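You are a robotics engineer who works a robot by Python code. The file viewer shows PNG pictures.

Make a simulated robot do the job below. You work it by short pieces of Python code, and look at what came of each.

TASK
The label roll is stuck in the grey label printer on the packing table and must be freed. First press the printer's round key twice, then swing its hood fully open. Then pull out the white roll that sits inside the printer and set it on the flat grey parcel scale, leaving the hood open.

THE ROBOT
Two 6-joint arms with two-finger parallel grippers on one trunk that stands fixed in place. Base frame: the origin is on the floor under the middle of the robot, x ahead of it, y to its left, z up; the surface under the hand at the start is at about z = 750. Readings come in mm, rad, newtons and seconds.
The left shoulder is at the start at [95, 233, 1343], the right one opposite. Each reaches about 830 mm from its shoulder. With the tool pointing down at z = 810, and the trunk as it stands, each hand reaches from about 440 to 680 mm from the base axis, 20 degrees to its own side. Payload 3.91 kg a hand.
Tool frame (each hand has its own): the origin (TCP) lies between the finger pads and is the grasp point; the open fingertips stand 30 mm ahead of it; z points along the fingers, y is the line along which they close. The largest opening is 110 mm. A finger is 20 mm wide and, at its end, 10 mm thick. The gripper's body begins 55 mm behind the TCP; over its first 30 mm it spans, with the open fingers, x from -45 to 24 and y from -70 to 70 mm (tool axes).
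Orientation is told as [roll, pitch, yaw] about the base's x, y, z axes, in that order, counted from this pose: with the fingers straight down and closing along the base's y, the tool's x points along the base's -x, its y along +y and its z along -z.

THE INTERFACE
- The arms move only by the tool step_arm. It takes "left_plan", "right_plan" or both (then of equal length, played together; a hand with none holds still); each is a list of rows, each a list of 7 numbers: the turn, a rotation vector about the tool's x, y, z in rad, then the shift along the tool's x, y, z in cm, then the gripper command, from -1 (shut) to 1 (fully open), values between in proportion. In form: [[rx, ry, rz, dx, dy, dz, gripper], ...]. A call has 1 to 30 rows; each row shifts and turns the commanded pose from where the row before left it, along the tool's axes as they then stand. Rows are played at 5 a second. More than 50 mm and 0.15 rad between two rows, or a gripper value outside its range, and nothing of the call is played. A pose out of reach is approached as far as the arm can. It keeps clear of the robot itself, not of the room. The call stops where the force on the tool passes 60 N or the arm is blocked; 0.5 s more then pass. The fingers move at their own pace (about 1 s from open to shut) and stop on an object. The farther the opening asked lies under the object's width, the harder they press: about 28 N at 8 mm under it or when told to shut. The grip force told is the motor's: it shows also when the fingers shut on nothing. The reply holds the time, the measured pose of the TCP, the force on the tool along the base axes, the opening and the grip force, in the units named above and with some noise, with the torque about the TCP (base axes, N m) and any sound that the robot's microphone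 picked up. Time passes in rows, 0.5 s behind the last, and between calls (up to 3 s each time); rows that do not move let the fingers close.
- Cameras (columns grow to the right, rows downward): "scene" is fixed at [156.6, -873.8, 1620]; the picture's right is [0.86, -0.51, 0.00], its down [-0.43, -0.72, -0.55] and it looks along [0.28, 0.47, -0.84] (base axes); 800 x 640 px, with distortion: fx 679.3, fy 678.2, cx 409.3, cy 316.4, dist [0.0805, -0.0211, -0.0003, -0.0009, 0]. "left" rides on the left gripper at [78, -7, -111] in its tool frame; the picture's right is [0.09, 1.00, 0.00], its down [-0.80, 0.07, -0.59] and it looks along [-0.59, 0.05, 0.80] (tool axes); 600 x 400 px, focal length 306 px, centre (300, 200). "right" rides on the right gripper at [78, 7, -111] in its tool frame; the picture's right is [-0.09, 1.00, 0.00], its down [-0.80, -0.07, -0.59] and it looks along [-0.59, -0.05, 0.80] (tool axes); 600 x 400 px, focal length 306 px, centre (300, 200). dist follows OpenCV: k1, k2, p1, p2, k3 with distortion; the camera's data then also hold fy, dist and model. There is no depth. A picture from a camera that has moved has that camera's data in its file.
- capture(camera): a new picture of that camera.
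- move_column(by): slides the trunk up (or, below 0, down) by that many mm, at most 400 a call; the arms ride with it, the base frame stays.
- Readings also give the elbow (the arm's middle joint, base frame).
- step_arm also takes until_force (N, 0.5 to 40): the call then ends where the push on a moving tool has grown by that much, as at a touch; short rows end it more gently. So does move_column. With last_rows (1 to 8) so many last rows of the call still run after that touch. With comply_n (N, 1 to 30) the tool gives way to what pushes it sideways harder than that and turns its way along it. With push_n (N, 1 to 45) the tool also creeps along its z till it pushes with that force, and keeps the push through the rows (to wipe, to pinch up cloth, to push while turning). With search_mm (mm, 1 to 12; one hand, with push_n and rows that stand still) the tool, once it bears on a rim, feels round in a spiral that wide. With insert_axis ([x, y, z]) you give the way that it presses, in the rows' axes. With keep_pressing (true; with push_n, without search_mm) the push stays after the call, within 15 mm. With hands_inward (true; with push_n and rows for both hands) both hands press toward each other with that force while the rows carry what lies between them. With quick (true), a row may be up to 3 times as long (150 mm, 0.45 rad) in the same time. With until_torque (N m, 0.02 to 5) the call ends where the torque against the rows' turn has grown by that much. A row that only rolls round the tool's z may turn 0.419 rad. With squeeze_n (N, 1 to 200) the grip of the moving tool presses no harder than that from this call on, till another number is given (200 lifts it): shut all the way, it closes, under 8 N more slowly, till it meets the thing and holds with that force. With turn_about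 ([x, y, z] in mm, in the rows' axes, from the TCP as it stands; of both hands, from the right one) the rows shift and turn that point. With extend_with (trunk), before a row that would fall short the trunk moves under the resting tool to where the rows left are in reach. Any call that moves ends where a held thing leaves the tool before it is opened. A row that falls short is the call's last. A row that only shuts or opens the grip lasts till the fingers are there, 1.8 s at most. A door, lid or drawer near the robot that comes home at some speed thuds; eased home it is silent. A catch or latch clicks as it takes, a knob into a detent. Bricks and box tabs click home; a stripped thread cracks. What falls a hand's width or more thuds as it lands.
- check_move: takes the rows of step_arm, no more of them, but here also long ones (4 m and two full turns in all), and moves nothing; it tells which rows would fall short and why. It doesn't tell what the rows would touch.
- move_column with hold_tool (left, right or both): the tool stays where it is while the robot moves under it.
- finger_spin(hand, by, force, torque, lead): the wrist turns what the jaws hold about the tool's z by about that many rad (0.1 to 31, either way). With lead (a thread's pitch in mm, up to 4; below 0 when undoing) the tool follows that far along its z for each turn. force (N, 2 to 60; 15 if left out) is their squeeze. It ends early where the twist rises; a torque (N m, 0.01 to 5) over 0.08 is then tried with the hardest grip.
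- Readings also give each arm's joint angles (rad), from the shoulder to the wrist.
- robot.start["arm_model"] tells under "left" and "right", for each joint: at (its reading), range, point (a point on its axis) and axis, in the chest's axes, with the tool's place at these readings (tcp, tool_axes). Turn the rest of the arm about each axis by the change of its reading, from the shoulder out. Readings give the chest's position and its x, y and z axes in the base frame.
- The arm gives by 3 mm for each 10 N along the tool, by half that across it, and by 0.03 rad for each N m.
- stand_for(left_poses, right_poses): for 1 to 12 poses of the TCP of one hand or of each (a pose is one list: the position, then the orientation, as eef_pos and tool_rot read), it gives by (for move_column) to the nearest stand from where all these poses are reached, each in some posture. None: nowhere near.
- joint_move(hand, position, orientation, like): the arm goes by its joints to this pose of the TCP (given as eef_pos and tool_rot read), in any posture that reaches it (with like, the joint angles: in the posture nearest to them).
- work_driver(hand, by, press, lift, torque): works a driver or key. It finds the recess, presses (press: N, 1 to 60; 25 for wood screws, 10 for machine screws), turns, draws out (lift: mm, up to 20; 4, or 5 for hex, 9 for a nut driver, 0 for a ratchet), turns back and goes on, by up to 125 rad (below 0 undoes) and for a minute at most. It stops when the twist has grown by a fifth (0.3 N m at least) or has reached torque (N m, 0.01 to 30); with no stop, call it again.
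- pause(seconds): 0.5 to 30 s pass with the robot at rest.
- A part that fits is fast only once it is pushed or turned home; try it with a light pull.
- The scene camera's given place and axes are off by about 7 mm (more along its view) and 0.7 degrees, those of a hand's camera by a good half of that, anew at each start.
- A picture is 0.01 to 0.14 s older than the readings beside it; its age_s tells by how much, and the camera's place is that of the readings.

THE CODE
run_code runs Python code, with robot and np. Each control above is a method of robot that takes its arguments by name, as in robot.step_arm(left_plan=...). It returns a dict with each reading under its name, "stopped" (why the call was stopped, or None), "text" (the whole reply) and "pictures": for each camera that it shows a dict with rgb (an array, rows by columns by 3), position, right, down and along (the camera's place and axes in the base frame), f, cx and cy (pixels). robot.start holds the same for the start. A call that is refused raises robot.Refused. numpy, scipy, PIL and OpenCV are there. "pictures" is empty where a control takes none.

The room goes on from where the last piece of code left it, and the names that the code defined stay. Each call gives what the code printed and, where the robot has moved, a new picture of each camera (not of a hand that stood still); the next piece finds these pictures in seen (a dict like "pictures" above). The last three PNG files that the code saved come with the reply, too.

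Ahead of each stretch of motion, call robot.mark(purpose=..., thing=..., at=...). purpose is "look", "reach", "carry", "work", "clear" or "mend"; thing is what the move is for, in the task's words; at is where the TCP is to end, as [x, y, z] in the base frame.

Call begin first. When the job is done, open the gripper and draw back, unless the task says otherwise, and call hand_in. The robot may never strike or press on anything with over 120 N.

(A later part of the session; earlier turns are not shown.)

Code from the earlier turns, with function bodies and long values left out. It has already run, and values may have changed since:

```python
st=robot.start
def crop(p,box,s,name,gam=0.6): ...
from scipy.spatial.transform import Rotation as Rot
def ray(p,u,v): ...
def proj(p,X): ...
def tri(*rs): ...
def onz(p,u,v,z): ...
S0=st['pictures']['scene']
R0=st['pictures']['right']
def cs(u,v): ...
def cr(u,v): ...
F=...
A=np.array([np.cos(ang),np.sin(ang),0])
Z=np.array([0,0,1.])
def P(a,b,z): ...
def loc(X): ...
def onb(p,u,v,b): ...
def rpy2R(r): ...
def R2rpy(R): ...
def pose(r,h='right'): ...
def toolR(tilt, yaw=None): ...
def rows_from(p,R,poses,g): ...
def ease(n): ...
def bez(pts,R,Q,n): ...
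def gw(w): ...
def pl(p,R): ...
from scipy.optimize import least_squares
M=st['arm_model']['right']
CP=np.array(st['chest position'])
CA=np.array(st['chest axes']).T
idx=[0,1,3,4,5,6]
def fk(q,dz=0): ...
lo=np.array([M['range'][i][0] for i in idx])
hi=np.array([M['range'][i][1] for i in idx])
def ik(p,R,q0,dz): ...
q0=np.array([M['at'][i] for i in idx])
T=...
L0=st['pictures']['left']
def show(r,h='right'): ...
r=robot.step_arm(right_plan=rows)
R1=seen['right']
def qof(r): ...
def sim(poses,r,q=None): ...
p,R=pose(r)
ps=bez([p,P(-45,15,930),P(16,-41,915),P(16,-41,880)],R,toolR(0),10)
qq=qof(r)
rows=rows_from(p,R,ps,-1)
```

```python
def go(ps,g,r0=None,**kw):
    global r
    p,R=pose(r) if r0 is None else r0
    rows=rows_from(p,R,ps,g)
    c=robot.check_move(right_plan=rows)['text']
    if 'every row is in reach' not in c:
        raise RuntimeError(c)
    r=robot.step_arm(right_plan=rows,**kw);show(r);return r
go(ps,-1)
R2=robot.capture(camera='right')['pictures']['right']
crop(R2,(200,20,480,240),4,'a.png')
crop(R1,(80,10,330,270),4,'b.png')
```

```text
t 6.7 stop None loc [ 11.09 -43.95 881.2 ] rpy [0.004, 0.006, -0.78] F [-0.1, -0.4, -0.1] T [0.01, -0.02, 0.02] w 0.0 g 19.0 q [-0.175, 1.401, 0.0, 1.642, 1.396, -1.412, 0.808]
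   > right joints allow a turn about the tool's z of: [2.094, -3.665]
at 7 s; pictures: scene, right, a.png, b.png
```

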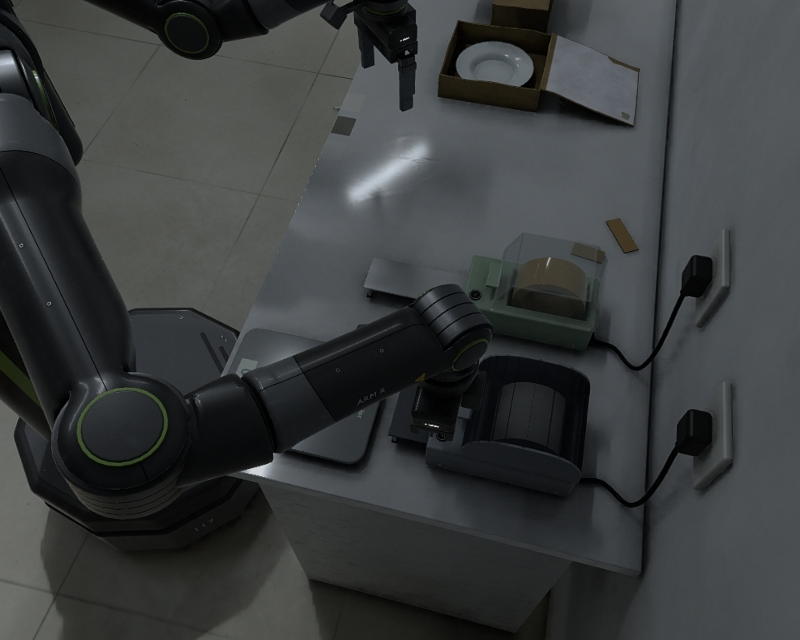

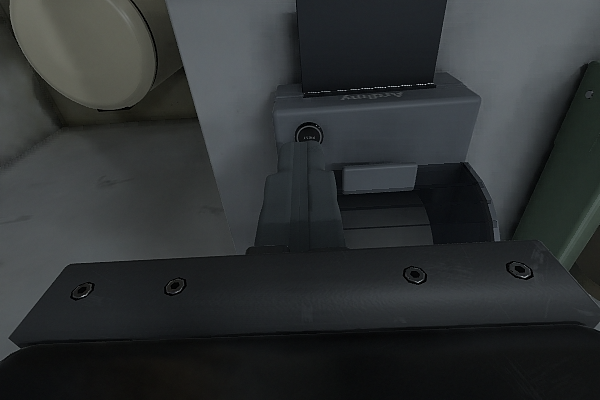

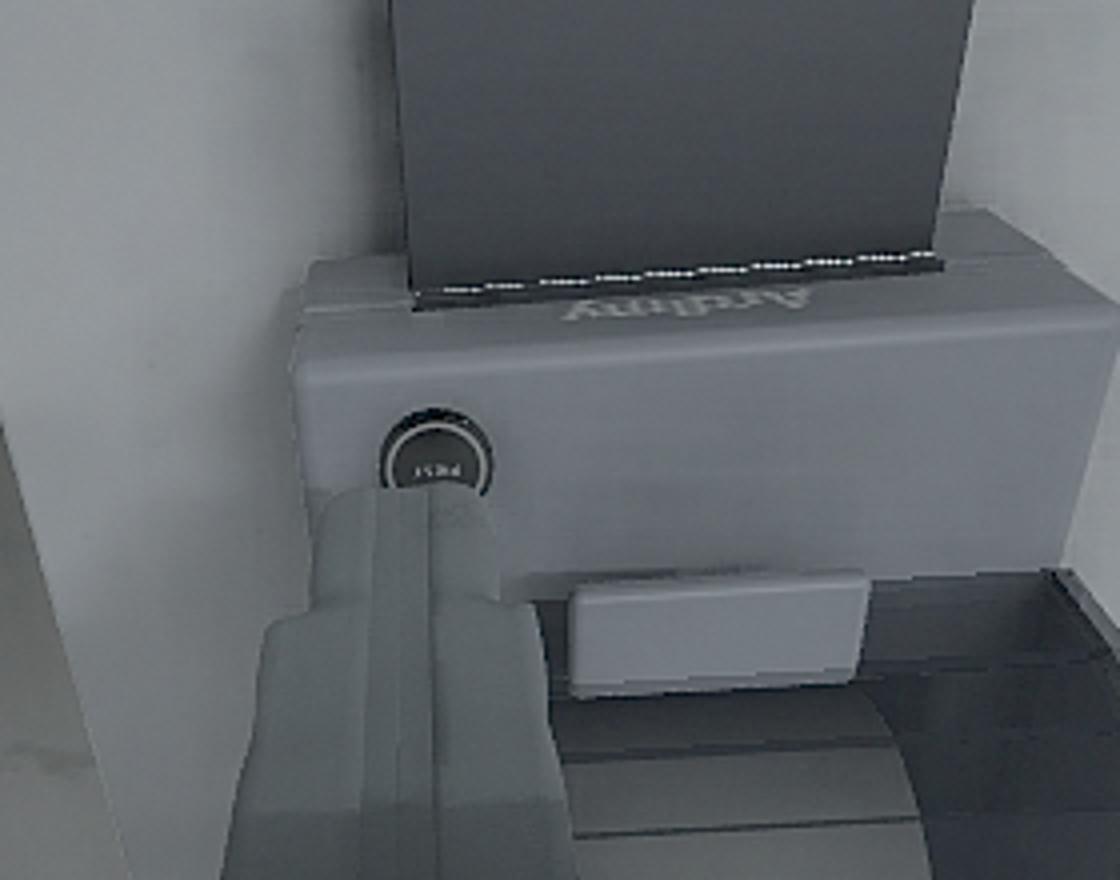

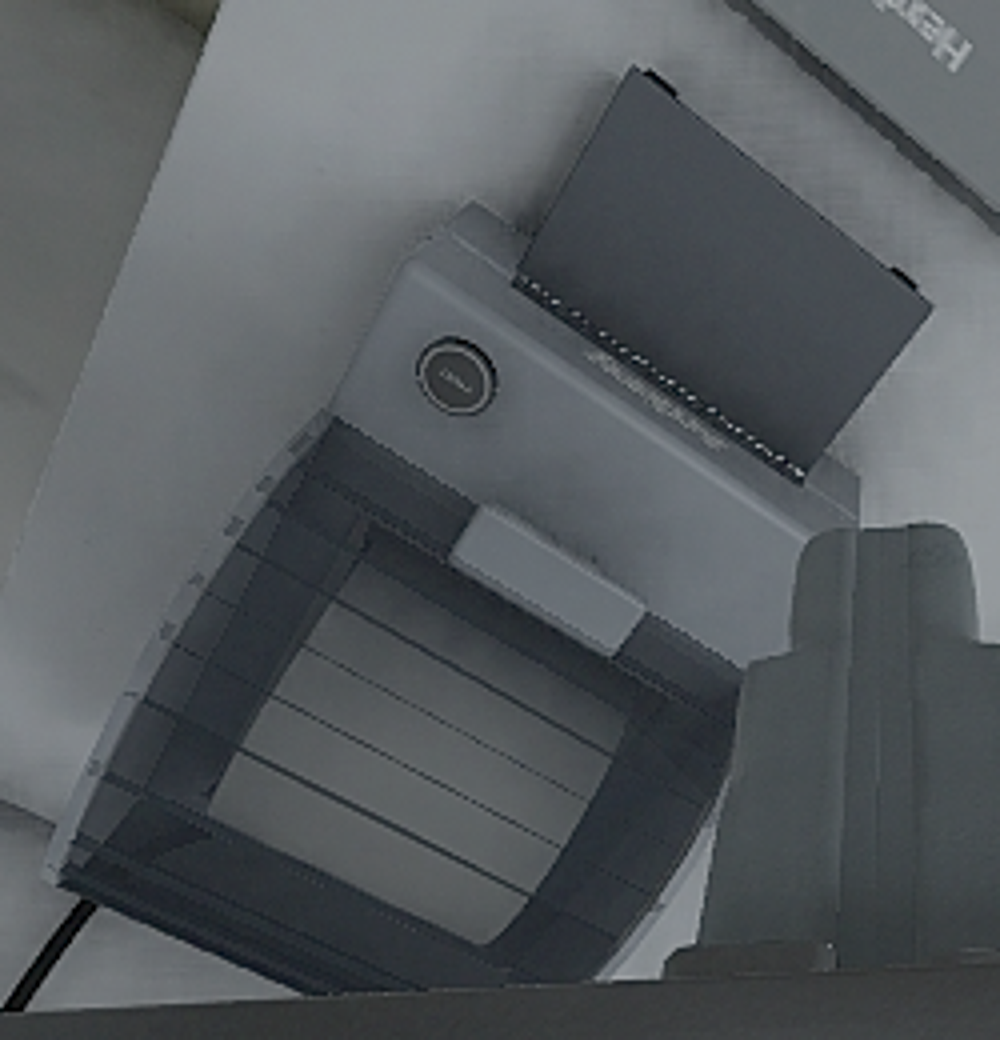

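```python
def cc(x0,y0,s):return lambda u,v:(x0+(u+.5)/s-.5,y0+(v+.5)/s-.5)
c1=cc(80,10,4);c2=cc(200,20,4)
obs={k:[(S0,cs(*a)),(R0,cr(*b))] for k,(a,b) in F.items() if k!='hoodN'}
for k,uv in {'key':(455,379),'tabFF':(646,607),'tabRF':(612,656),'tabFN':(484,508),'tabRN':(449,558),'trayF':(934,306),'trayN':(634,66),'bodyN':(408,260)}.items():obs[k].append((R1,c1(*uv)))
for k,uv in {'key':(437,468),'tabFF':(869,580),'tabRF':(853,682),'tabFN':(572,596),'tabRN':(573,697),'bodyN':(296,376)}.items():obs[k].append((R2,c2(*uv)))
obs['slotN']=[(R0,cr(579,242)),(R1,c1(511,285)),(R2,c2(414,311))]
obs['slotF']=[(R0,cr(826,445)),(R1,c1(802,484)),(R2,c2(943,270))]
def fix(p,x):
    q=dict(p);C=np.array([p['right'],p['down'],p['along']]).T
    e=x[:6] if 'dist' in p else x[6:12]
    q['position']=np.array(p['position'])+C@e[:3];C=C@Rot.from_rotvec(e[3:]).as_matrix()
    q['right'],q['down'],q['along']=C.T;return q
def ba():
    ks=list(obs);X0=np.concatenate([tri(*[ray(p,*uv) for p,uv in obs[k]])[0] for k in ks])
    sg=np.r_[4,4,7,[.007]*3,2.3,2.3,3,[.004]*3]
    def f(x):
        res=[x[:12]/sg]
        for i,k in enumerate(ks):
            for p,uv in obs[k]:res.append((proj(fix(p,x),x[12+3*i:15+3*i])[0]-uv)/.7)
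        return np.concatenate(res)
    s=least_squares(f,np.r_[np.zeros(12),X0],x_scale=np.r_[sg,np.ones(len(X0))])
    print(s.x[:12],'rms',np.sqrt(np.mean(s.fun[12:]**2))*.7)
    pts={k:s.x[12+3*i:15+3*i] for i,k in enumerate(ks)}
    for k in ks:print(k,loc(pts[k]))
    return s.x[:12],pts
E,pts=ba()
p,R=pose(r)
for cam in (R2,fix(R2,E)):
    print((proj(cam,[p+R@np.array(v) for v in ([5,0,30],[10,0,30],[10,0,0],[10,0,-20])])-[200,20]+.5)*4)
```

```text
[-2.007 -0.131  2.165  0.003 -0.002  0.004 -1.313  0.143 -0.16  -0.005
 -0.    -0.002] rms 0.28803343359029704
key [ 13.752 -41.153 818.146]
tabFF [ 26.675  20.13  839.026]
tabRF [ 43.125  19.765 840.698]
tabFN [ 26.736 -22.073 837.781]
tabRN [ 42.478 -22.71  840.477]
trayF [-57.071  42.581 783.407]
trayN [-57.385 -42.939 781.898]
bodyF [ -2.18   57.428 818.368]
bodyN [ -1.863 -61.039 815.166]
slotN [ -2.136 -42.786 791.739]
slotF [ -2.818  40.963 794.837]
[[406.202 532.287]
 [402.833 496.952]
 [402.773 623.132]
 [402.718 736.819]]
[[416.964 525.289]
 [413.875 489.907]
 [415.435 615.937]
 [416.84  729.339]]
at 7 s; pictures: none, as the robot has not moved
```

```python
ka,kb=14.2,-40.5
robot.mark(purpose='work',thing="printer's round key (first press)",at=[float(x) for x in P(ka,kb,843)])
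p,R=pose(r);Rk=toolR(0)
ps=[(P(12.5,-42.5,876.5),Rk),(P(13.7,-41.2,872),Rk),(P(ka,kb,867),Rk),(P(ka,kb,862),Rk),(P(ka,kb,857),Rk),(P(ka,kb,853.5),Rk)]
ps+=[(P(ka,kb,z),Rk) for z in np.arange(852,830,-1.5)]
zl=ps[-1][0][2]
ps+=[(P(ka,kb,zl+6),Rk),(P(ka,kb,zl+12),Rk)]
go(ps,-1,until_force=6,last_rows=2)
R3=robot.capture(camera='right')['pictures']['right']
crop(R3,(200,0,520,240),4,'a.png')
```

```text
t 11.8 stop None loc [ 14.638 -40.144 851.7  ] rpy [0.004, -0.002, -0.789] F [0.2, -0.1, 0.2] T [0.0, 0.01, -0.01] w 0.0 g 19.7 q [-0.129, 1.288, 0.0, 1.602, 1.285, -1.447, 0.785]
   > right joints allow a turn about the tool's z of: [2.094, -3.665]
   > a touch in row 18; it went on from row 22
   > heard: click
at 12 s; pictures: scene, right, a.png
```

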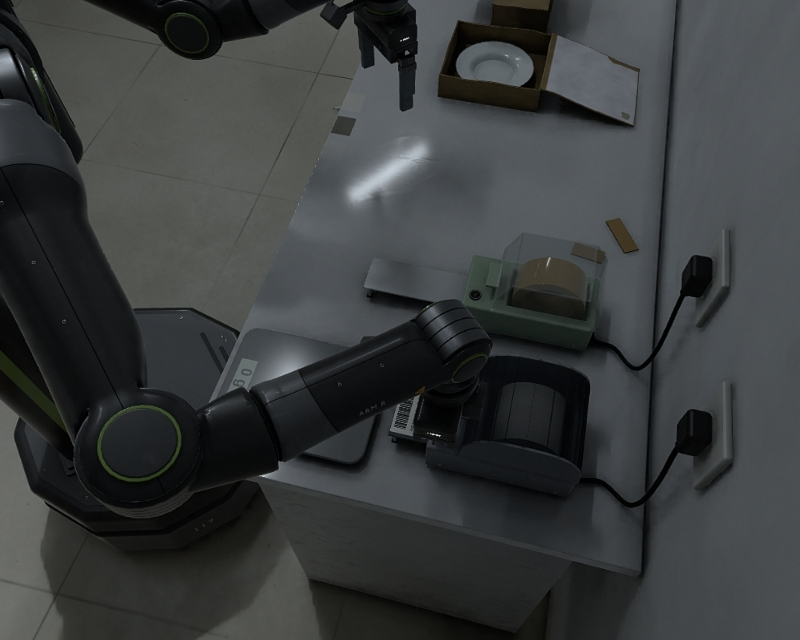

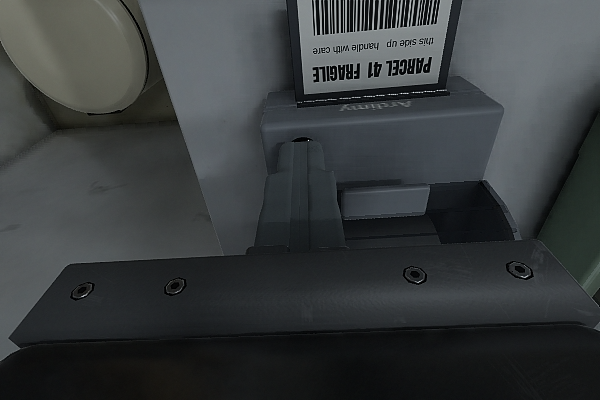

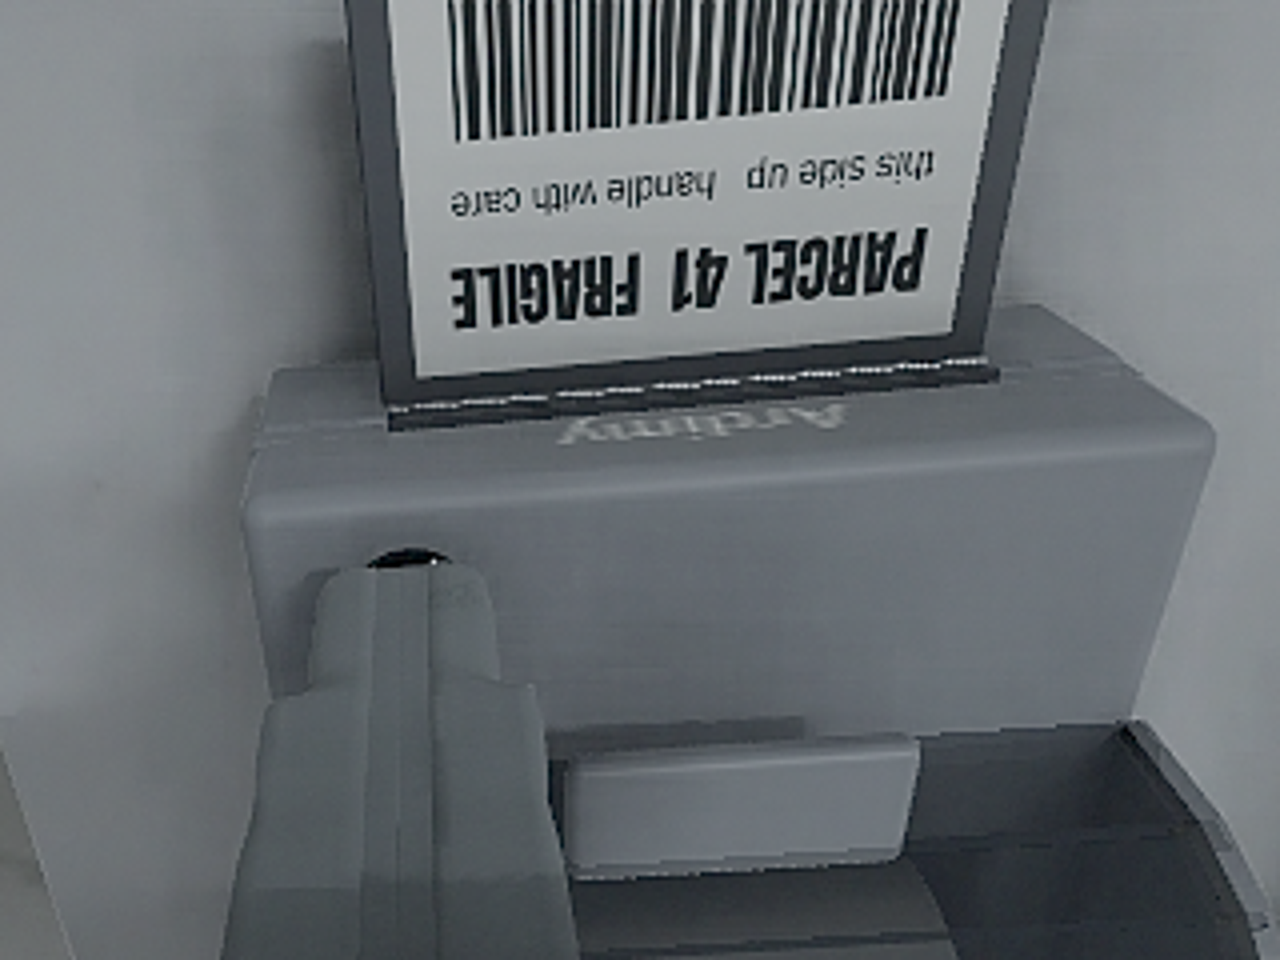

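```python
robot.mark(purpose='work',thing="printer's round key (second press)",at=[float(x) for x in P(ka,kb,840)])
p,R=pose(r)
ps=[(p-Z*d,R) for d in [2.5,5,*np.arange(6.5,20.1,1.5)]]
q=ps[-1][0]
ps+=[(q+Z*7,R),(q+Z*16,R)]
go(ps,-1,until_force=6,last_rows=2)
R4=robot.capture(camera='right')['pictures']['right']
crop(R4,(200,0,520,240),4,'a.png')
```

```text
t 15.1 stop None loc [ 14.92  -40.428 857.5  ] rpy [0.006, -0.002, -0.789] F [0.4, -1.0, 0.0] T [0.01, 0.02, -0.01] w 0.0 g 19.2 q [-0.129, 1.3, 0.0, 1.606, 1.297, -1.447, 0.791]
   > right joints allow a turn about the tool's z of: [2.094, -3.665]
   > a touch in row 10; it went on from row 13
   > heard: click
at 15 s; pictures: scene, right, a.png
```

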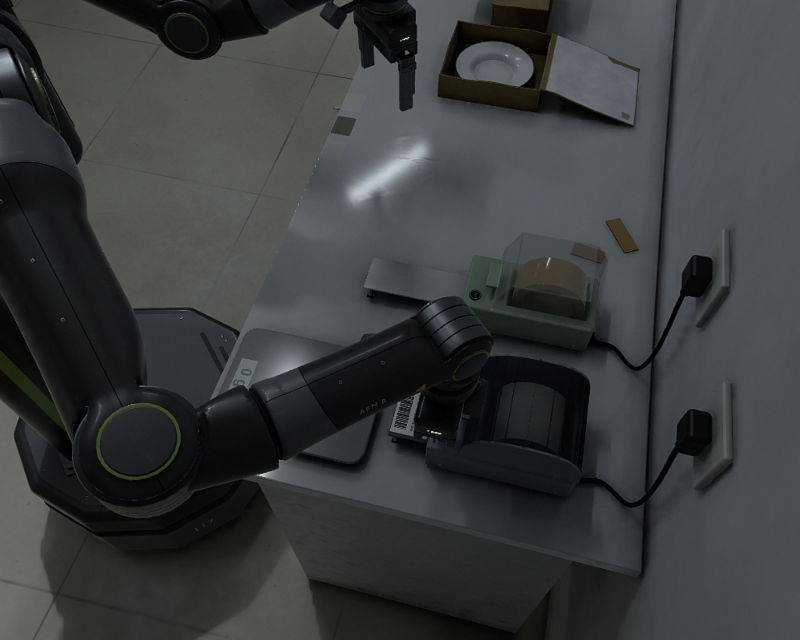

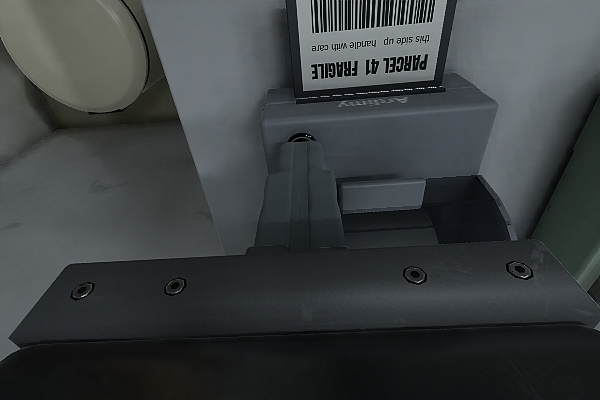

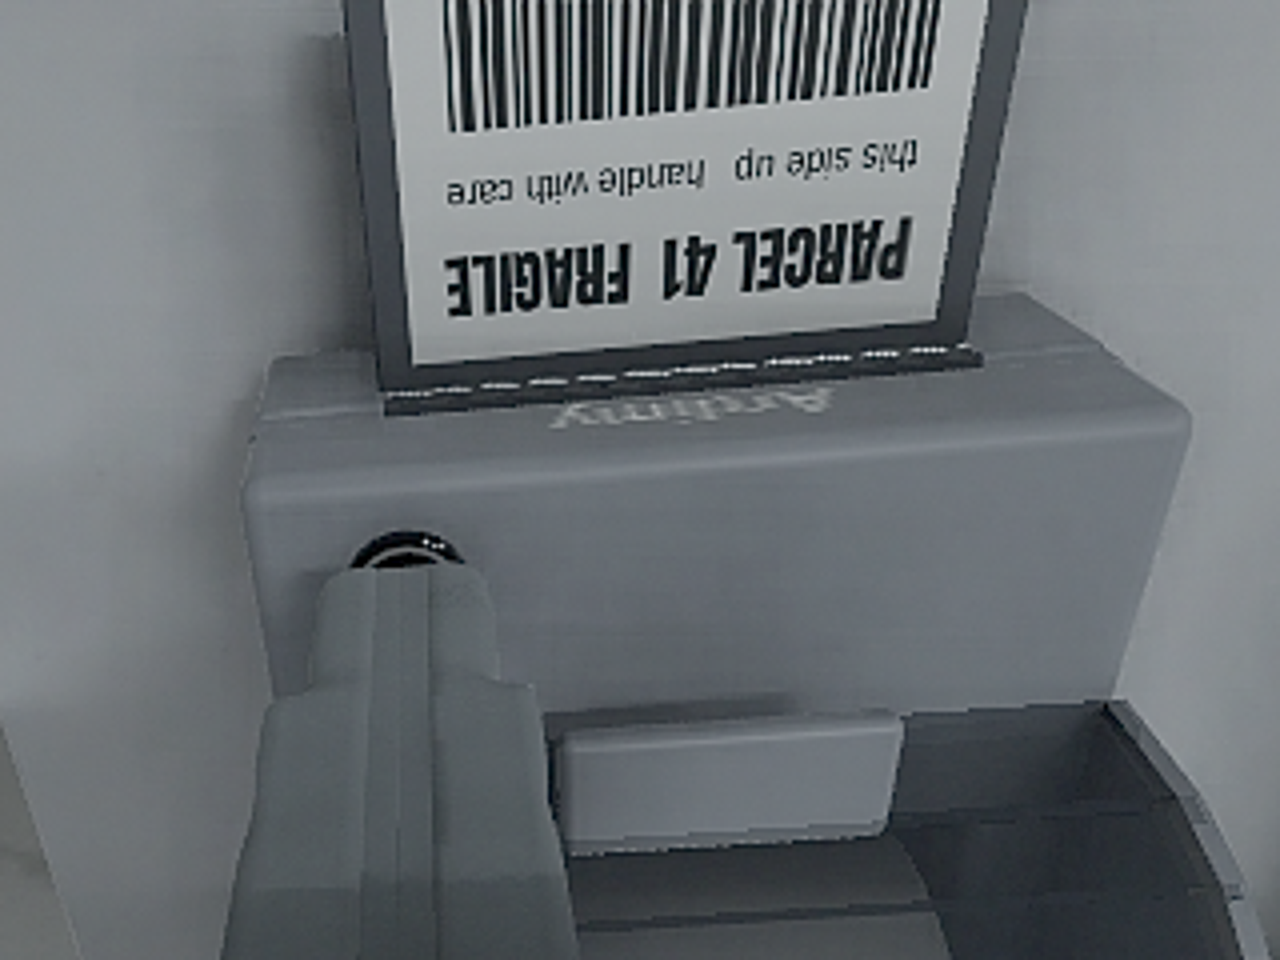

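```python
c3=cc(200,0,4)
for k,uv in {'tabFF':(921,752),'tabRF':(903,858),'tabFN':(567,777),'tabRN':(569,880),'bodyN':(245,518),'slotN':(388,433),'slotF':(1000,381),'bodyF':(1215,440)}.items():obs[k].append((R3,c3(*uv)))
obs['hoodFar']=[(R2,c2(1066,568)),(R3,c3(1138,720)),(R4,c3(1122,700)),(R0,cr(783,620))]
obs['botFar']=[(R2,c2(988,208)),(R3,c3(1040,304)),(R4,c3(1026,292)),(R1,c1(859,479)),(R0,cr(880,455))]
def ba():
    ks=list(obs);X0=np.concatenate([tri(*[ray(p,*uv) for p,uv in obs[k]])[0] for k in ks])
    sg=np.r_[4,4,7,[.007]*3,2.3,2.3,3,[.004]*3]
    pt,Rt=pose(rfin)
    def f(x):
        res=[x[:12]/sg]
        res.append((proj(fix(R4,x),[pt+Rt@np.array([10,0,28]),pt+Rt@np.array([10,0,-25])])[:,0]-[c3(401.5,0)[0],c3(400,0)[0]])/.7)
        res.append([(x[14]-813.5)/2])
        for i,k in enumerate(ks):
            for p,uv in obs[k]:res.append((proj(fix(p,x),x[12+3*i:15+3*i])[0]-uv)/.7)
        return np.concatenate(res)
    s=least_squares(f,np.r_[np.zeros(12),X0],x_scale=np.r_[sg,np.ones(len(X0))])
    print(s.x[:12],'rms',np.sqrt(np.mean(s.fun[12:]**2))*.7)
    pts={k:s.x[12+3*i:15+3*i] for i,k in enumerate(ks)}
    for k in ks:print(k,loc(pts[k]))
    return s.x[:12],pts
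rfin=r
E,pts=ba()
Sf=fix(S0,E)
for n,uv in {'bodyN':(285,585),'botF':(280,668),'hoodF':(456,618),'h1':(465,580),'h2':(520,556),'h3':(600,555),'h4':(760,583),'h5':(930,630),'h6':(1020,678),'h7':(1057,718),'hoodR':(1045,768),'bodyR':(1027,768),'botR':(985,832)}.items():
    print(n,loc(onb(Sf,*cs(*uv),-60)))
print('wall',loc(onz(Sf,641,571,750)),loc(onz(Sf,676,0,750)))
print('hood rear R1',loc(onb(fix(R1,E),*c1(48,878),-60)))
acc=np.mean([robot.capture(camera='scene')['pictures']['scene']['rgb'].astype(float) for i in range(6)],0)
crop(acc,(500,400,620,510),9,'a.png',.5)
crop(acc,(380,380,470,470),10,'b.png',.7)
```

```text
[-2.729  0.768  4.552  0.002 -0.003  0.004 -2.556 -2.001  2.473 -0.003
  0.002 -0.001] rms 0.5754250004006455
key [ 12.586 -41.795 815.572]
tabFF [ 24.775  18.996 838.057]
tabRF [ 41.312  18.976 838.766]
tabFN [ 24.988 -23.219 836.852]
tabRN [ 40.806 -23.567 838.555]
trayF [-58.364  41.148 783.067]
trayN [-58.531 -43.647 780.791]
bodyF [ -3.734  55.76  819.048]
bodyN [ -3.155 -61.518 814.139]
slotN [ -3.934 -43.283 791.535]
slotF [ -4.884  39.198 795.763]
hoodFar [ 35.477  57.292 819.358]
botFar [ -5.603  57.505 765.878]
bodyN [ -3.479 -60.    809.993]
botF [ -3.851 -60.    753.2  ]
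hoodF [ 40.026 -60.    814.741]
h1 [ 40.781 -60.    839.377]
h2 [ 52.686 -60.    861.001]
h3 [ 70.765 -60.    872.141]
h4 [107.452 -60.    877.366]
h5 [146.94  -60.    873.523]
h6 [170.14  -60.    858.748]
h7 [182.153 -60.    840.977]
hoodR [185.663 -60.    809.345]
bodyR [181.883 -60.    806.644]
botR [180.694 -60.    758.39 ]
wall [ 278.184 -125.75   750.   ] [ 268.663 1072.275  750.   ]
hood rear R1 [132.703 -60.    889.681]
at 15 s; pictures: a.png, b.png
```

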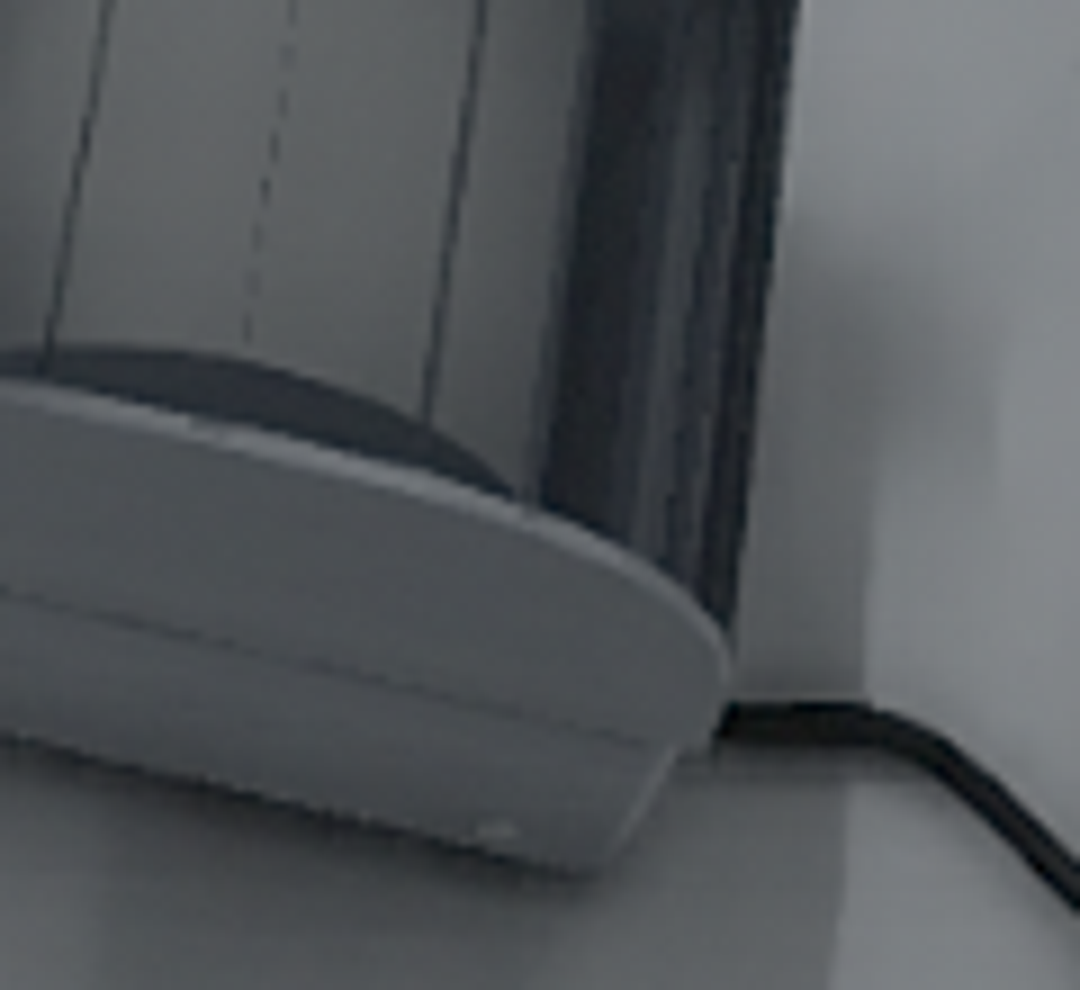

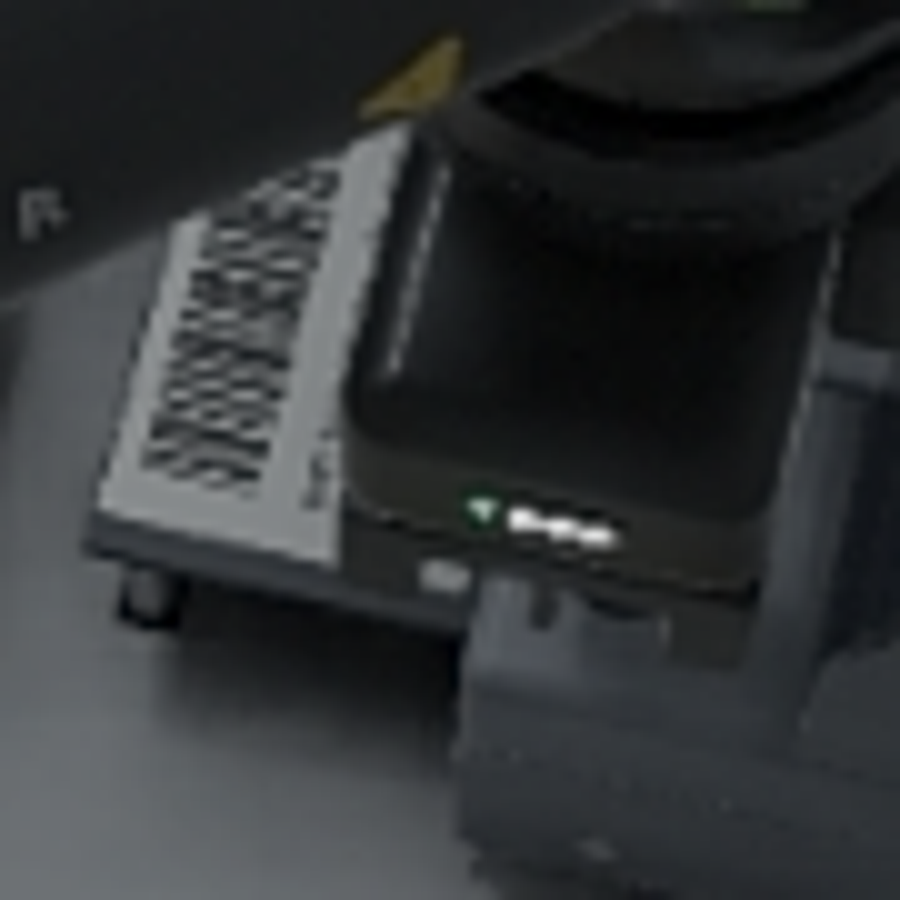

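```python
crop(R0,(400,115,560,255),7,'a.png',.5)
p0,Rr0=pose(st)
def tooly(cam,u,v,y):
    o,d=ray(cam,u,v);o=Rr0.T@(o-p0);d=Rr0.T@d;return o+d*(y-o[1])/d[1]
for cam in (R0,fix(R0,E)):
    for uv in [(417,134),(413,169),(454,242),(490,240),(421,133)]:print(uv,tooly(cam,*uv,55))
    for uv in [(191,157),(197,184),(162,257)]:print(uv,tooly(cam,*uv,-55))
crop(S0,(390,190,450,285),10,'b.png',.5)
```

```text
(417, 134) [17.32  55.    17.805]
(413, 169) [ 0.038 55.    16.255]
(454, 242) [ -0.801  55.    -32.409]
(490, 240) [ 15.652  55.    -48.466]
(421, 133) [19.807 55.    13.323]
(191, 157) [  8.555 -55.     30.456]
(197, 184) [ -5.751 -55.     26.742]
(162, 257) [ -6.246 -55.    -25.33 ]
(417, 134) [14.523 55.    26.847]
(413, 169) [-3.503 55.    25.06 ]
(454, 242) [ -4.325  55.    -25.801]
(490, 240) [ 12.876  55.    -42.502]
(421, 133) [17.127 55.    22.187]
(191, 157) [ 10.936 -55.     28.51 ]
(197, 184) [ -2.894 -55.     24.961]
(162, 257) [ -3.179 -55.    -25.345]
at 15 s; pictures: a.png, b.png
```

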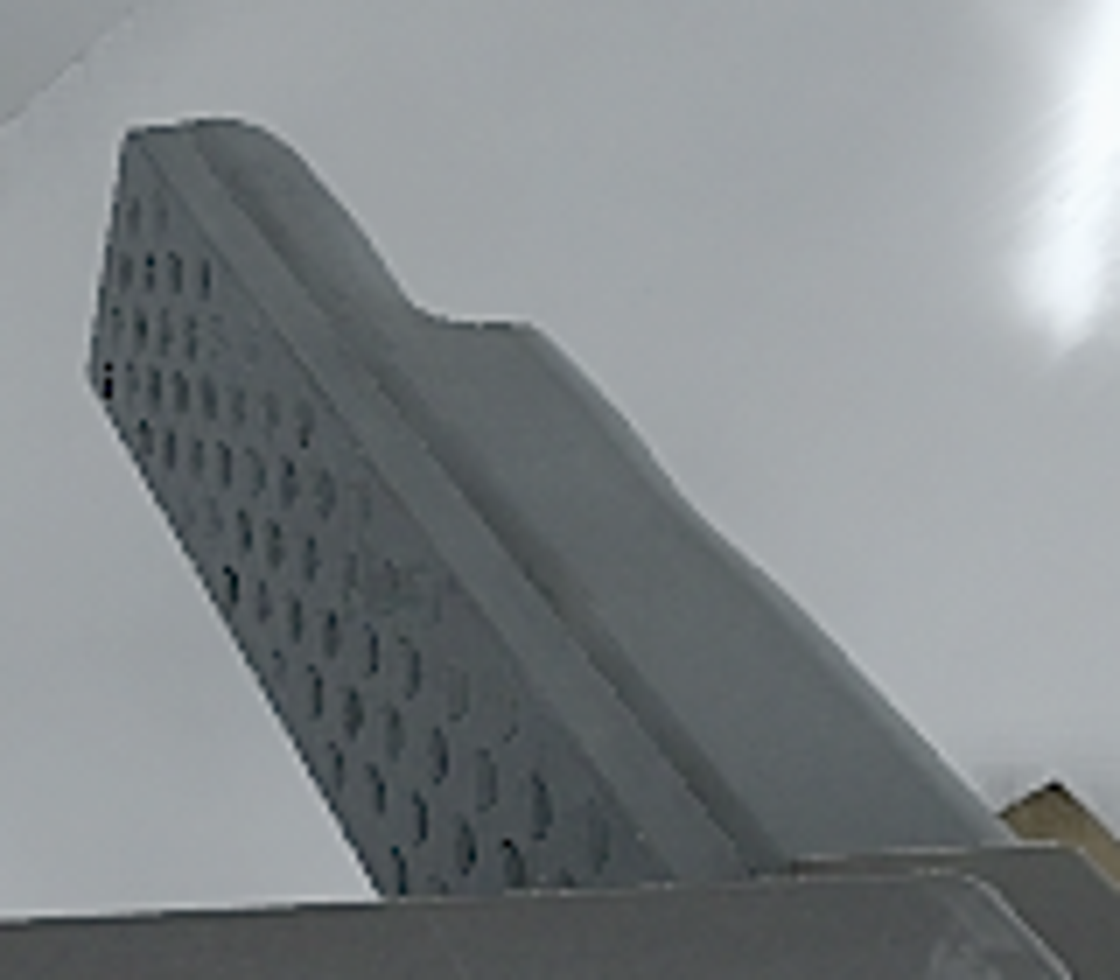

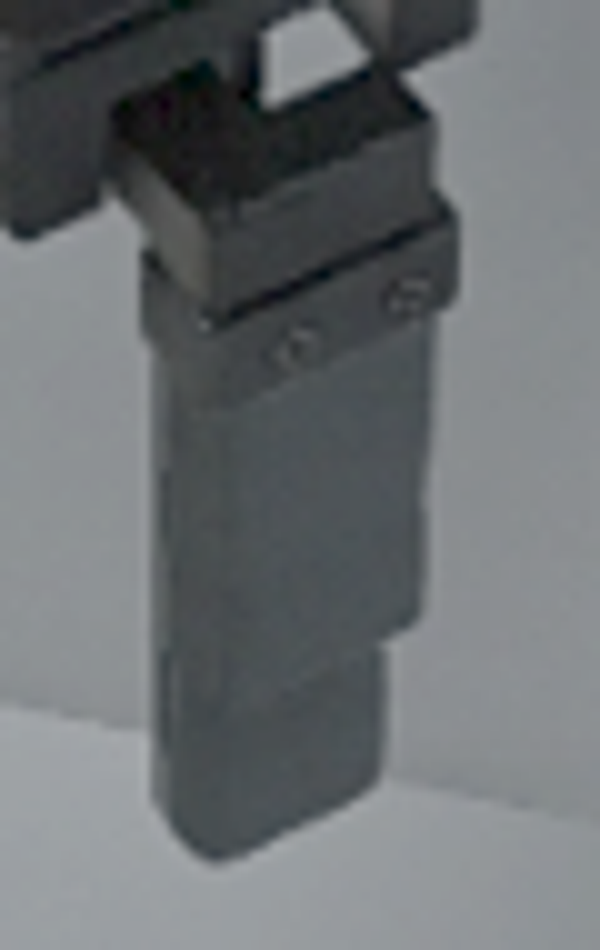

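```python
def ba():
    ks=list(obs);X0=np.concatenate([tri(*[ray(p,*uv) for p,uv in obs[k]])[0] for k in ks])
    sg=np.r_[4,4,7,[.007]*3,2.3,2.3,3,[.004]*3]
    pt,Rt=pose(rfin)
    def f(x):
        res=[x[:12]/sg]
        res.append((proj(fix(R4,x),[pt+Rt@np.array([10,0,28]),pt+Rt@np.array([10,0,-25])])[:,0]-[c3(401.5,0)[0],c3(400,0)[0]])/.7)
        res.append((proj(fix(R0,x),[p0+Rr0@np.array(v) for v in ([9,55,29.5],[-9,55,29.5],[9,-55,29.5],[-9,-55,29.5])])-np.array([(417.5,133.5),(412.5,169),(187.6,151),(198,183.6)])).ravel()/1.5)
        res.append([(x[14]-813.5)/2])
        for i,k in enumerate(ks):
            for p,uv in obs[k]:res.append((proj(fix(p,x),x[12+3*i:15+3*i])[0]-uv)/.7)
        return np.concatenate(res)
    s=least_squares(f,np.r_[np.zeros(12),X0],x_scale=np.r_[sg,np.ones(len(X0))])
    print(s.x[:12],'rms',np.sqrt(np.mean(s.fun[12:]**2))*.7,s.fun[12:23])
    pts={k:s.x[12+3*i:15+3*i] for i,k in enumerate(ks)}
    for k in ks:print(k,loc(pts[k]))
    return s.x[:12],pts
E,pts=ba()
def tip2tcp(ps,L=30):return [(q-L*Q[:,2],Q) for q,Q in ps]
p,R=pose(r);tip=p+30*R[:,2]
ps=tip2tcp(bez([tip,P(4,-40,858),P(-4,-2,862),P(16,-1.5,845)],R,toolR(55),12))
robot.mark(purpose='reach',thing="printer's hood (its tab)",at=[float(x) for x in P(11,-1.5,848)])
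go(ps,[-1]*4+[gw(64)]*8)
R5=robot.capture(camera='right')['pictures']['right']
crop(R5,(150,40,450,260),4,'a.png')
```

```text
[-1.814  1.132  2.131  0.002 -0.     0.005 -1.412  0.519  4.015 -0.001
 -0.006 -0.001] rms 0.7213193056893505 [-0.044 -1.101 -1.469  2.04  -1.21  -0.124  3.004  2.431  2.775  0.585
  0.568]
key [ 15.768 -42.13  814.637]
tabFF [ 28.457  19.042 836.819]
tabRF [ 45.025  18.902 837.618]
tabFN [ 28.464 -23.443 835.817]
tabRN [ 44.305 -23.874 837.631]
trayF [-55.07   41.78  781.067]
trayN [-55.543 -43.511 778.578]
bodyF [ -0.26   55.745 818.152]
bodyN [ -0.025 -61.986 813.019]
slotN [  0.629 -43.924 786.125]
slotF [ -0.993  39.677 793.168]
hoodFar [ 38.97   56.927 818.516]
botFar [ -1.787  57.85  763.271]
t 18.6 stop None loc [ -8.914  -1.242 860.9  ] rpy [-0.012, -0.964, -0.768] F [0.2, -0.1, 0.2] T [-0.02, 0.01, 0.0] w 64.2 g 0.0 q [-0.412, 0.986, 0.0, 2.122, -0.047, -1.173, 1.367]
   > right joints allow a turn about the tool's z of: [1.571, -4.363]
at 19 s; pictures: scene, right, a.png
```

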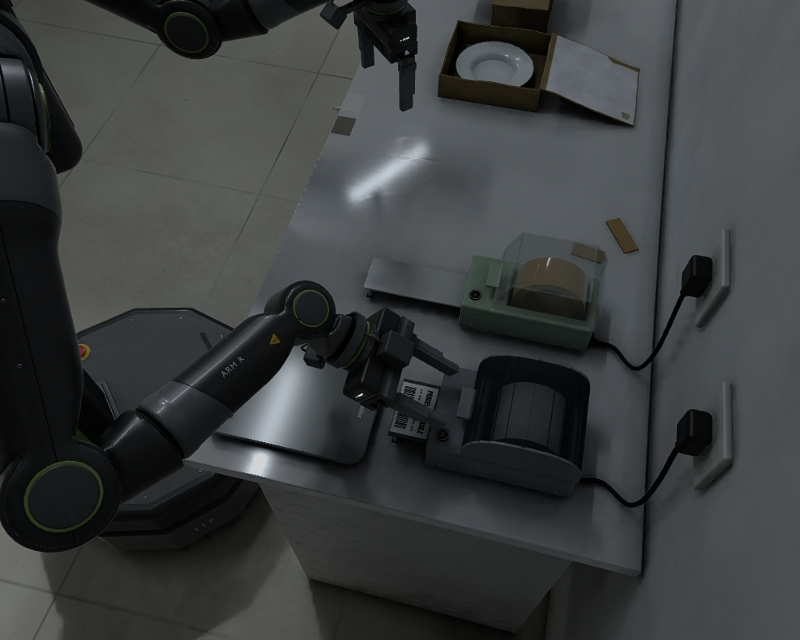

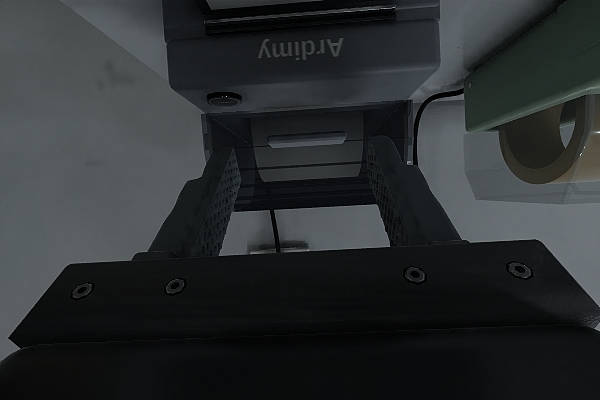

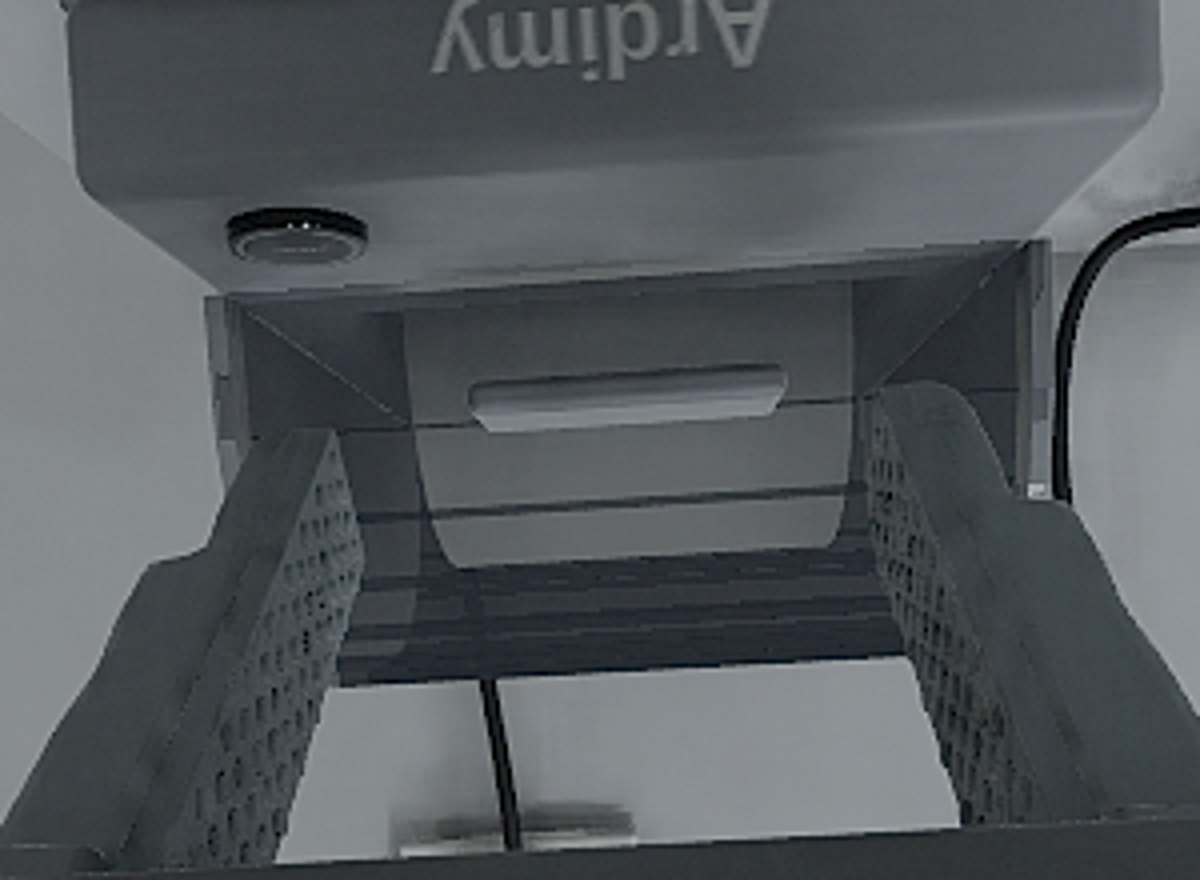

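```python
c5=cc(150,40,4);r5=r
for k,uv in {'key':(298,245),'tabFF':(790,384),'tabRF':(772,415),'tabFN':(469,404),'tabRN':(489,433),'hoodFar':(1045,238)}.items():obs[k].append((R5,c5(*uv)))
for k in ('bodyF','bodyN','botFar','slotN','slotF'):obs.pop(k)
S5=robot.capture(camera='scene')['pictures']['scene']
def ba():
    ks=list(obs);X0=np.concatenate([tri(*[ray(p,*uv) for p,uv in obs[k]])[0] for k in ks])
    sg=np.r_[4,4,7,[.007]*3,2.3,2.3,3,[.004]*3]
    pt,Rt=pose(rfin)
    def f(x):
        res=[x[:12]/sg]
        res.append((proj(fix(R4,x),[pt+Rt@np.array([10,0,28]),pt+Rt@np.array([10,0,-25])])[:,0]-[c3(401.5,0)[0],c3(400,0)[0]])/1.5)
        res.append([(x[14]-813.5)/2])
        for i,k in enumerate(ks):
            for p,uv in obs[k]:res.append((proj(fix(p,x),x[12+3*i:15+3*i])[0]-uv)/.7)
        return np.concatenate(res)
    s=least_squares(f,np.r_[np.zeros(12),X0],x_scale=np.r_[sg,np.ones(len(X0))])
    print(s.x[:12],'rms',np.sqrt(np.mean(s.fun[12:]**2))*.7,s.fun[12:15])
    pts={k:s.x[12+3*i:15+3*i] for i,k in enumerate(ks)}
    for k in ks:print(k,loc(pts[k]))
    return s.x[:12],pts
E,pts=ba()
p,R=pose(r)
tips=[p+R@np.array(v) for v in ([9,32,30],[-9,32,30],[9,-32,30],[-9,-32,30])]
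print((proj(fix(R5,E),tips)-[150,40]+.5)*4)
print((proj(fix(S5,E),tips)-[400,340]+.5)*10)
Sf=fix(S0,E)
for n,uv,b in [('hoodF',(456,618),-63),('hoodR',(1045,768),-63),('bodyR',(1027,768),-60),('botR',(985,832),-60),('botF',(280,668),-60),('h4',(760,583),-63)]:
    print(n,loc(onb(Sf,*cs(*uv),b)),loc(onz(Sf,*cs(*uv),814)))
o,d=ray(fix(R5,E),*c5(204,297));print('hoodNear',loc(o+d*(41-loc(o)[0])/(d@A)))
o,d=ray(fix(R5,E),*c5(630,374));print('tab underside',loc(o+d*(26-loc(o)[0])/(d@A)))
acc=np.mean([robot.capture(camera='scene')['pictures']['scene']['rgb'].astype(float) for i in range(4)],0)
crop(acc,(400,340,500,450),10,'a.png',.6)
```

```text
[-1.002  1.42  -0.574 -0.     0.002  0.006 -1.591 -1.795  5.911 -0.006
 -0.004 -0.002] rms 0.7119502667649746 [-0.129 -0.606 -1.923]
key [ 17.383 -41.729 809.655]
tabFF [ 31.448  21.213 829.536]
tabRF [ 47.84   20.57  831.387]
tabFN [ 31.108 -22.837 829.23 ]
tabRN [ 47.411 -23.062 831.099]
trayF [-53.396  43.615 773.117]
trayN [-53.949 -42.954 771.752]
hoodFar [ 43.113  61.028 809.488]
[[886.796 404.382]
 [879.744 531.529]
 [364.062 445.171]
 [391.832 566.754]]
[[496.903 348.302]
 [580.925 309.769]
 [392.417 786.602]
 [478.231 753.55 ]]
hoodF [ 46.241 -63.    814.712] [ 46.227 -62.712 814.   ]
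hoodR [192.744 -63.    808.128] [191.799 -65.354 814.   ]
bodyR [190.114 -60.    797.921] [187.609 -66.426 814.   ]
botR [189.087 -60.    748.681] [179.565 -84.629 814.   ]
botF [  1.829 -60.    744.979] [  6.586 -85.915 814.   ]
h4 [113.781 -63.    877.412] [118.195 -35.2   814.   ]
hoodNear [ 41.    -62.959 808.928]
tab underside [ 26.     -0.204 827.567]
at 19 s; pictures: a.png
```

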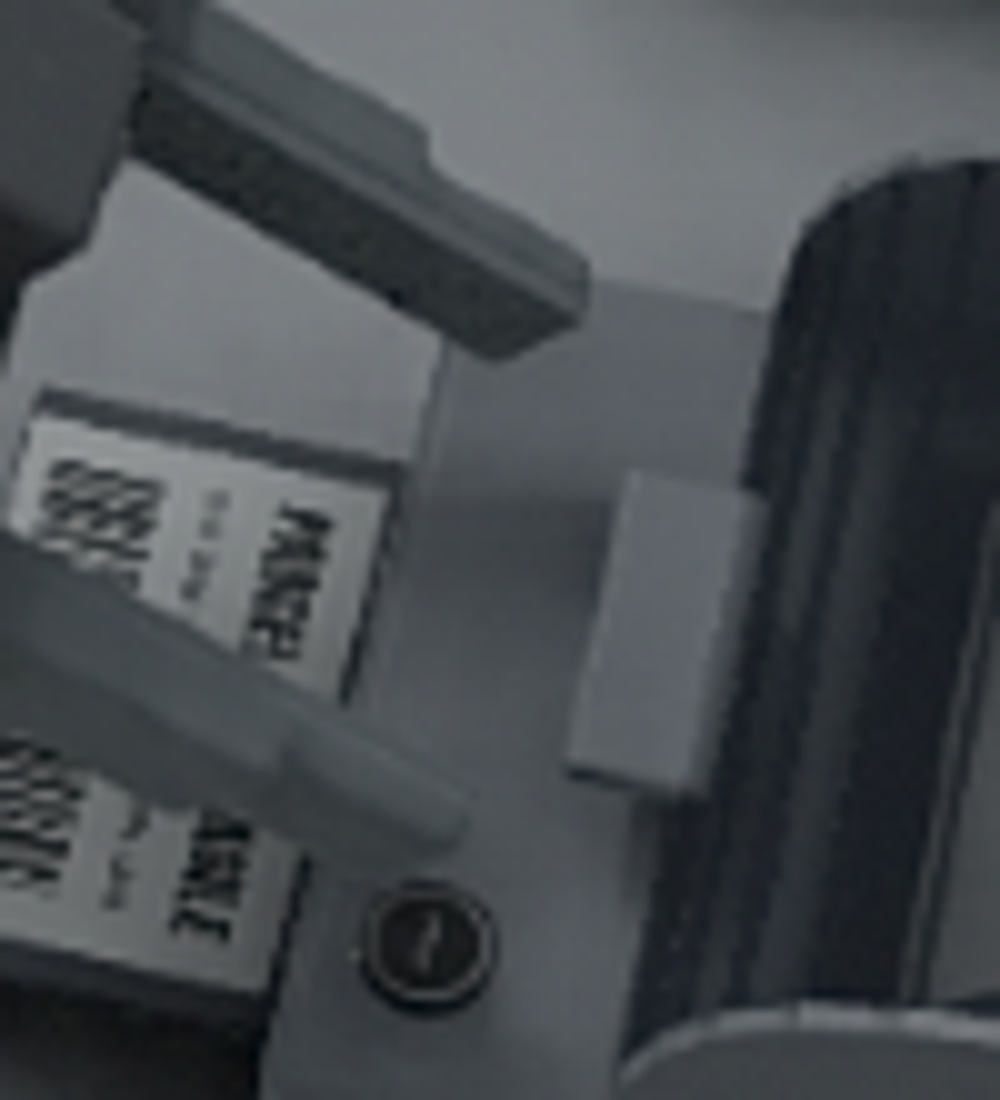

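```python
def fix(p,x):
    q=dict(p);C=np.array([p['right'],p['down'],p['along']]).T
    sc='model' in p
    e=x[:6] if sc else x[6:12]
    q['position']=np.array(p['position'])+C@e[:3];C=C@Rot.from_rotvec(e[3:]).as_matrix()
    q['right'],q['down'],q['along']=C.T
    if not sc and len(x)>12:q['f']=p['f']*(1+x[12])
    return q
p5,Rr5=pose(r5);c5s=cc(400,340,10)
def ba():
    ks=list(obs);X0=np.concatenate([tri(*[ray(p,*uv) for p,uv in obs[k]])[0] for k in ks])
    cams=[R0,R1,R2,R3,R4,R5]
    sg=np.r_[4,4,7,[.007]*3,2.3,2.3,4,[.004]*3,.01,2,[.003]*18];n=len(sg)
    def f(x):
        res=[x[:n]/sg];L=30+x[13]
        cor=lambda w:[np.array(v) for v in ([9,w,L],[-9,w,L],[9,-w,L],[-9,-w,L])]
        res.append((proj(fix(R0,x),[p0+Rr0@v for v in cor(55)])-np.array([(417.5,133.5),(412.5,169),(187.6,151),(198,183.6)])).ravel()/1.)
        res.append((proj(fix(R5,x),[p5+Rr5@v for v in cor(32.1)])-np.array([c5(*u) for u in [(876,397),(868,530),(335,430),(366,555)]])).ravel()/1.)
        res.append((proj(fix(S5,x),[p5+Rr5@v for v in cor(32.1)[:2]])-np.array([c5s(495,362),c5s(585,322)])).ravel()/.7)
        res.append([(x[n+2]-(839.7-L+2))/1.5])
        for i,k in enumerate(ks):
            for p,uv in obs[k]:
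                y=x[:13].copy()
                for j,c in enumerate(cams):
                    if c is p:y[9:12]+=x[14+3*j:17+3*j]
                res.append((proj(fix(p,y),x[n+3*i:n+3+3*i])[0]-uv)/.7)
        return np.concatenate(res)
    s=least_squares(f,np.r_[np.zeros(n),X0],x_scale=np.r_[sg,np.ones(len(X0))])
    print(s.x[:n],'rms',np.sqrt(np.mean(s.fun[n:]**2))*.7)
    pts={k:s.x[n+3*i:n+3+3*i] for i,k in enumerate(ks)}
    for k in ks:print(k,loc(pts[k]))
    return s.x[:13],pts
E,pts=ba()
Sf=fix(S0,E)
for n,uv,b in [('hoodF',(456,618),-63),('hoodR',(1045,768),-63),('bodyR',(1027,768),-60),('botR',(985,832),-60),('botF',(280,668),-60),('h4',(760,583),-63)]:
    print(n,loc(onb(Sf,*cs(*uv),b)),loc(onz(Sf,*cs(*uv),811)))
```

```text
[-0.728  0.678  2.601  0.     0.001  0.003  0.246  0.218  9.642 -0.
 -0.005 -0.007 -0.005 -0.109 -0.002 -0.    -0.     0.002 -0.003 -0.
  0.     0.005 -0.001  0.004  0.002 -0.001 -0.002 -0.003  0.001 -0.001
 -0.002 -0.   ] rms 0.5763413106926517
key [ 17.614 -40.252 811.897]
tabFF [ 31.039  21.674 831.249]
tabRF [ 47.113  21.129 832.943]
tabFN [ 30.816 -21.486 831.186]
tabRN [ 46.82  -21.642 832.872]
trayF [-53.446  43.243 776.488]
trayN [-53.63  -42.37  774.954]
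hoodFar [ 42.774  60.483 811.091]
hoodF [ 45.959 -63.    819.972] [ 45.781 -59.365 811.   ]
hoodR [191.    -63.    814.458] [191.557 -61.609 811.   ]
bodyR [188.409 -60.    804.283] [187.363 -62.694 811.   ]
botR [187.42  -60.    755.633] [179.35  -80.949 811.   ]
botF [  1.986 -60.    750.624] [  6.152 -82.712 811.   ]
h4 [112.818 -63.    882.419] [117.776 -31.608 811.   ]
at 19 s; pictures: none, as the robot has not moved
```

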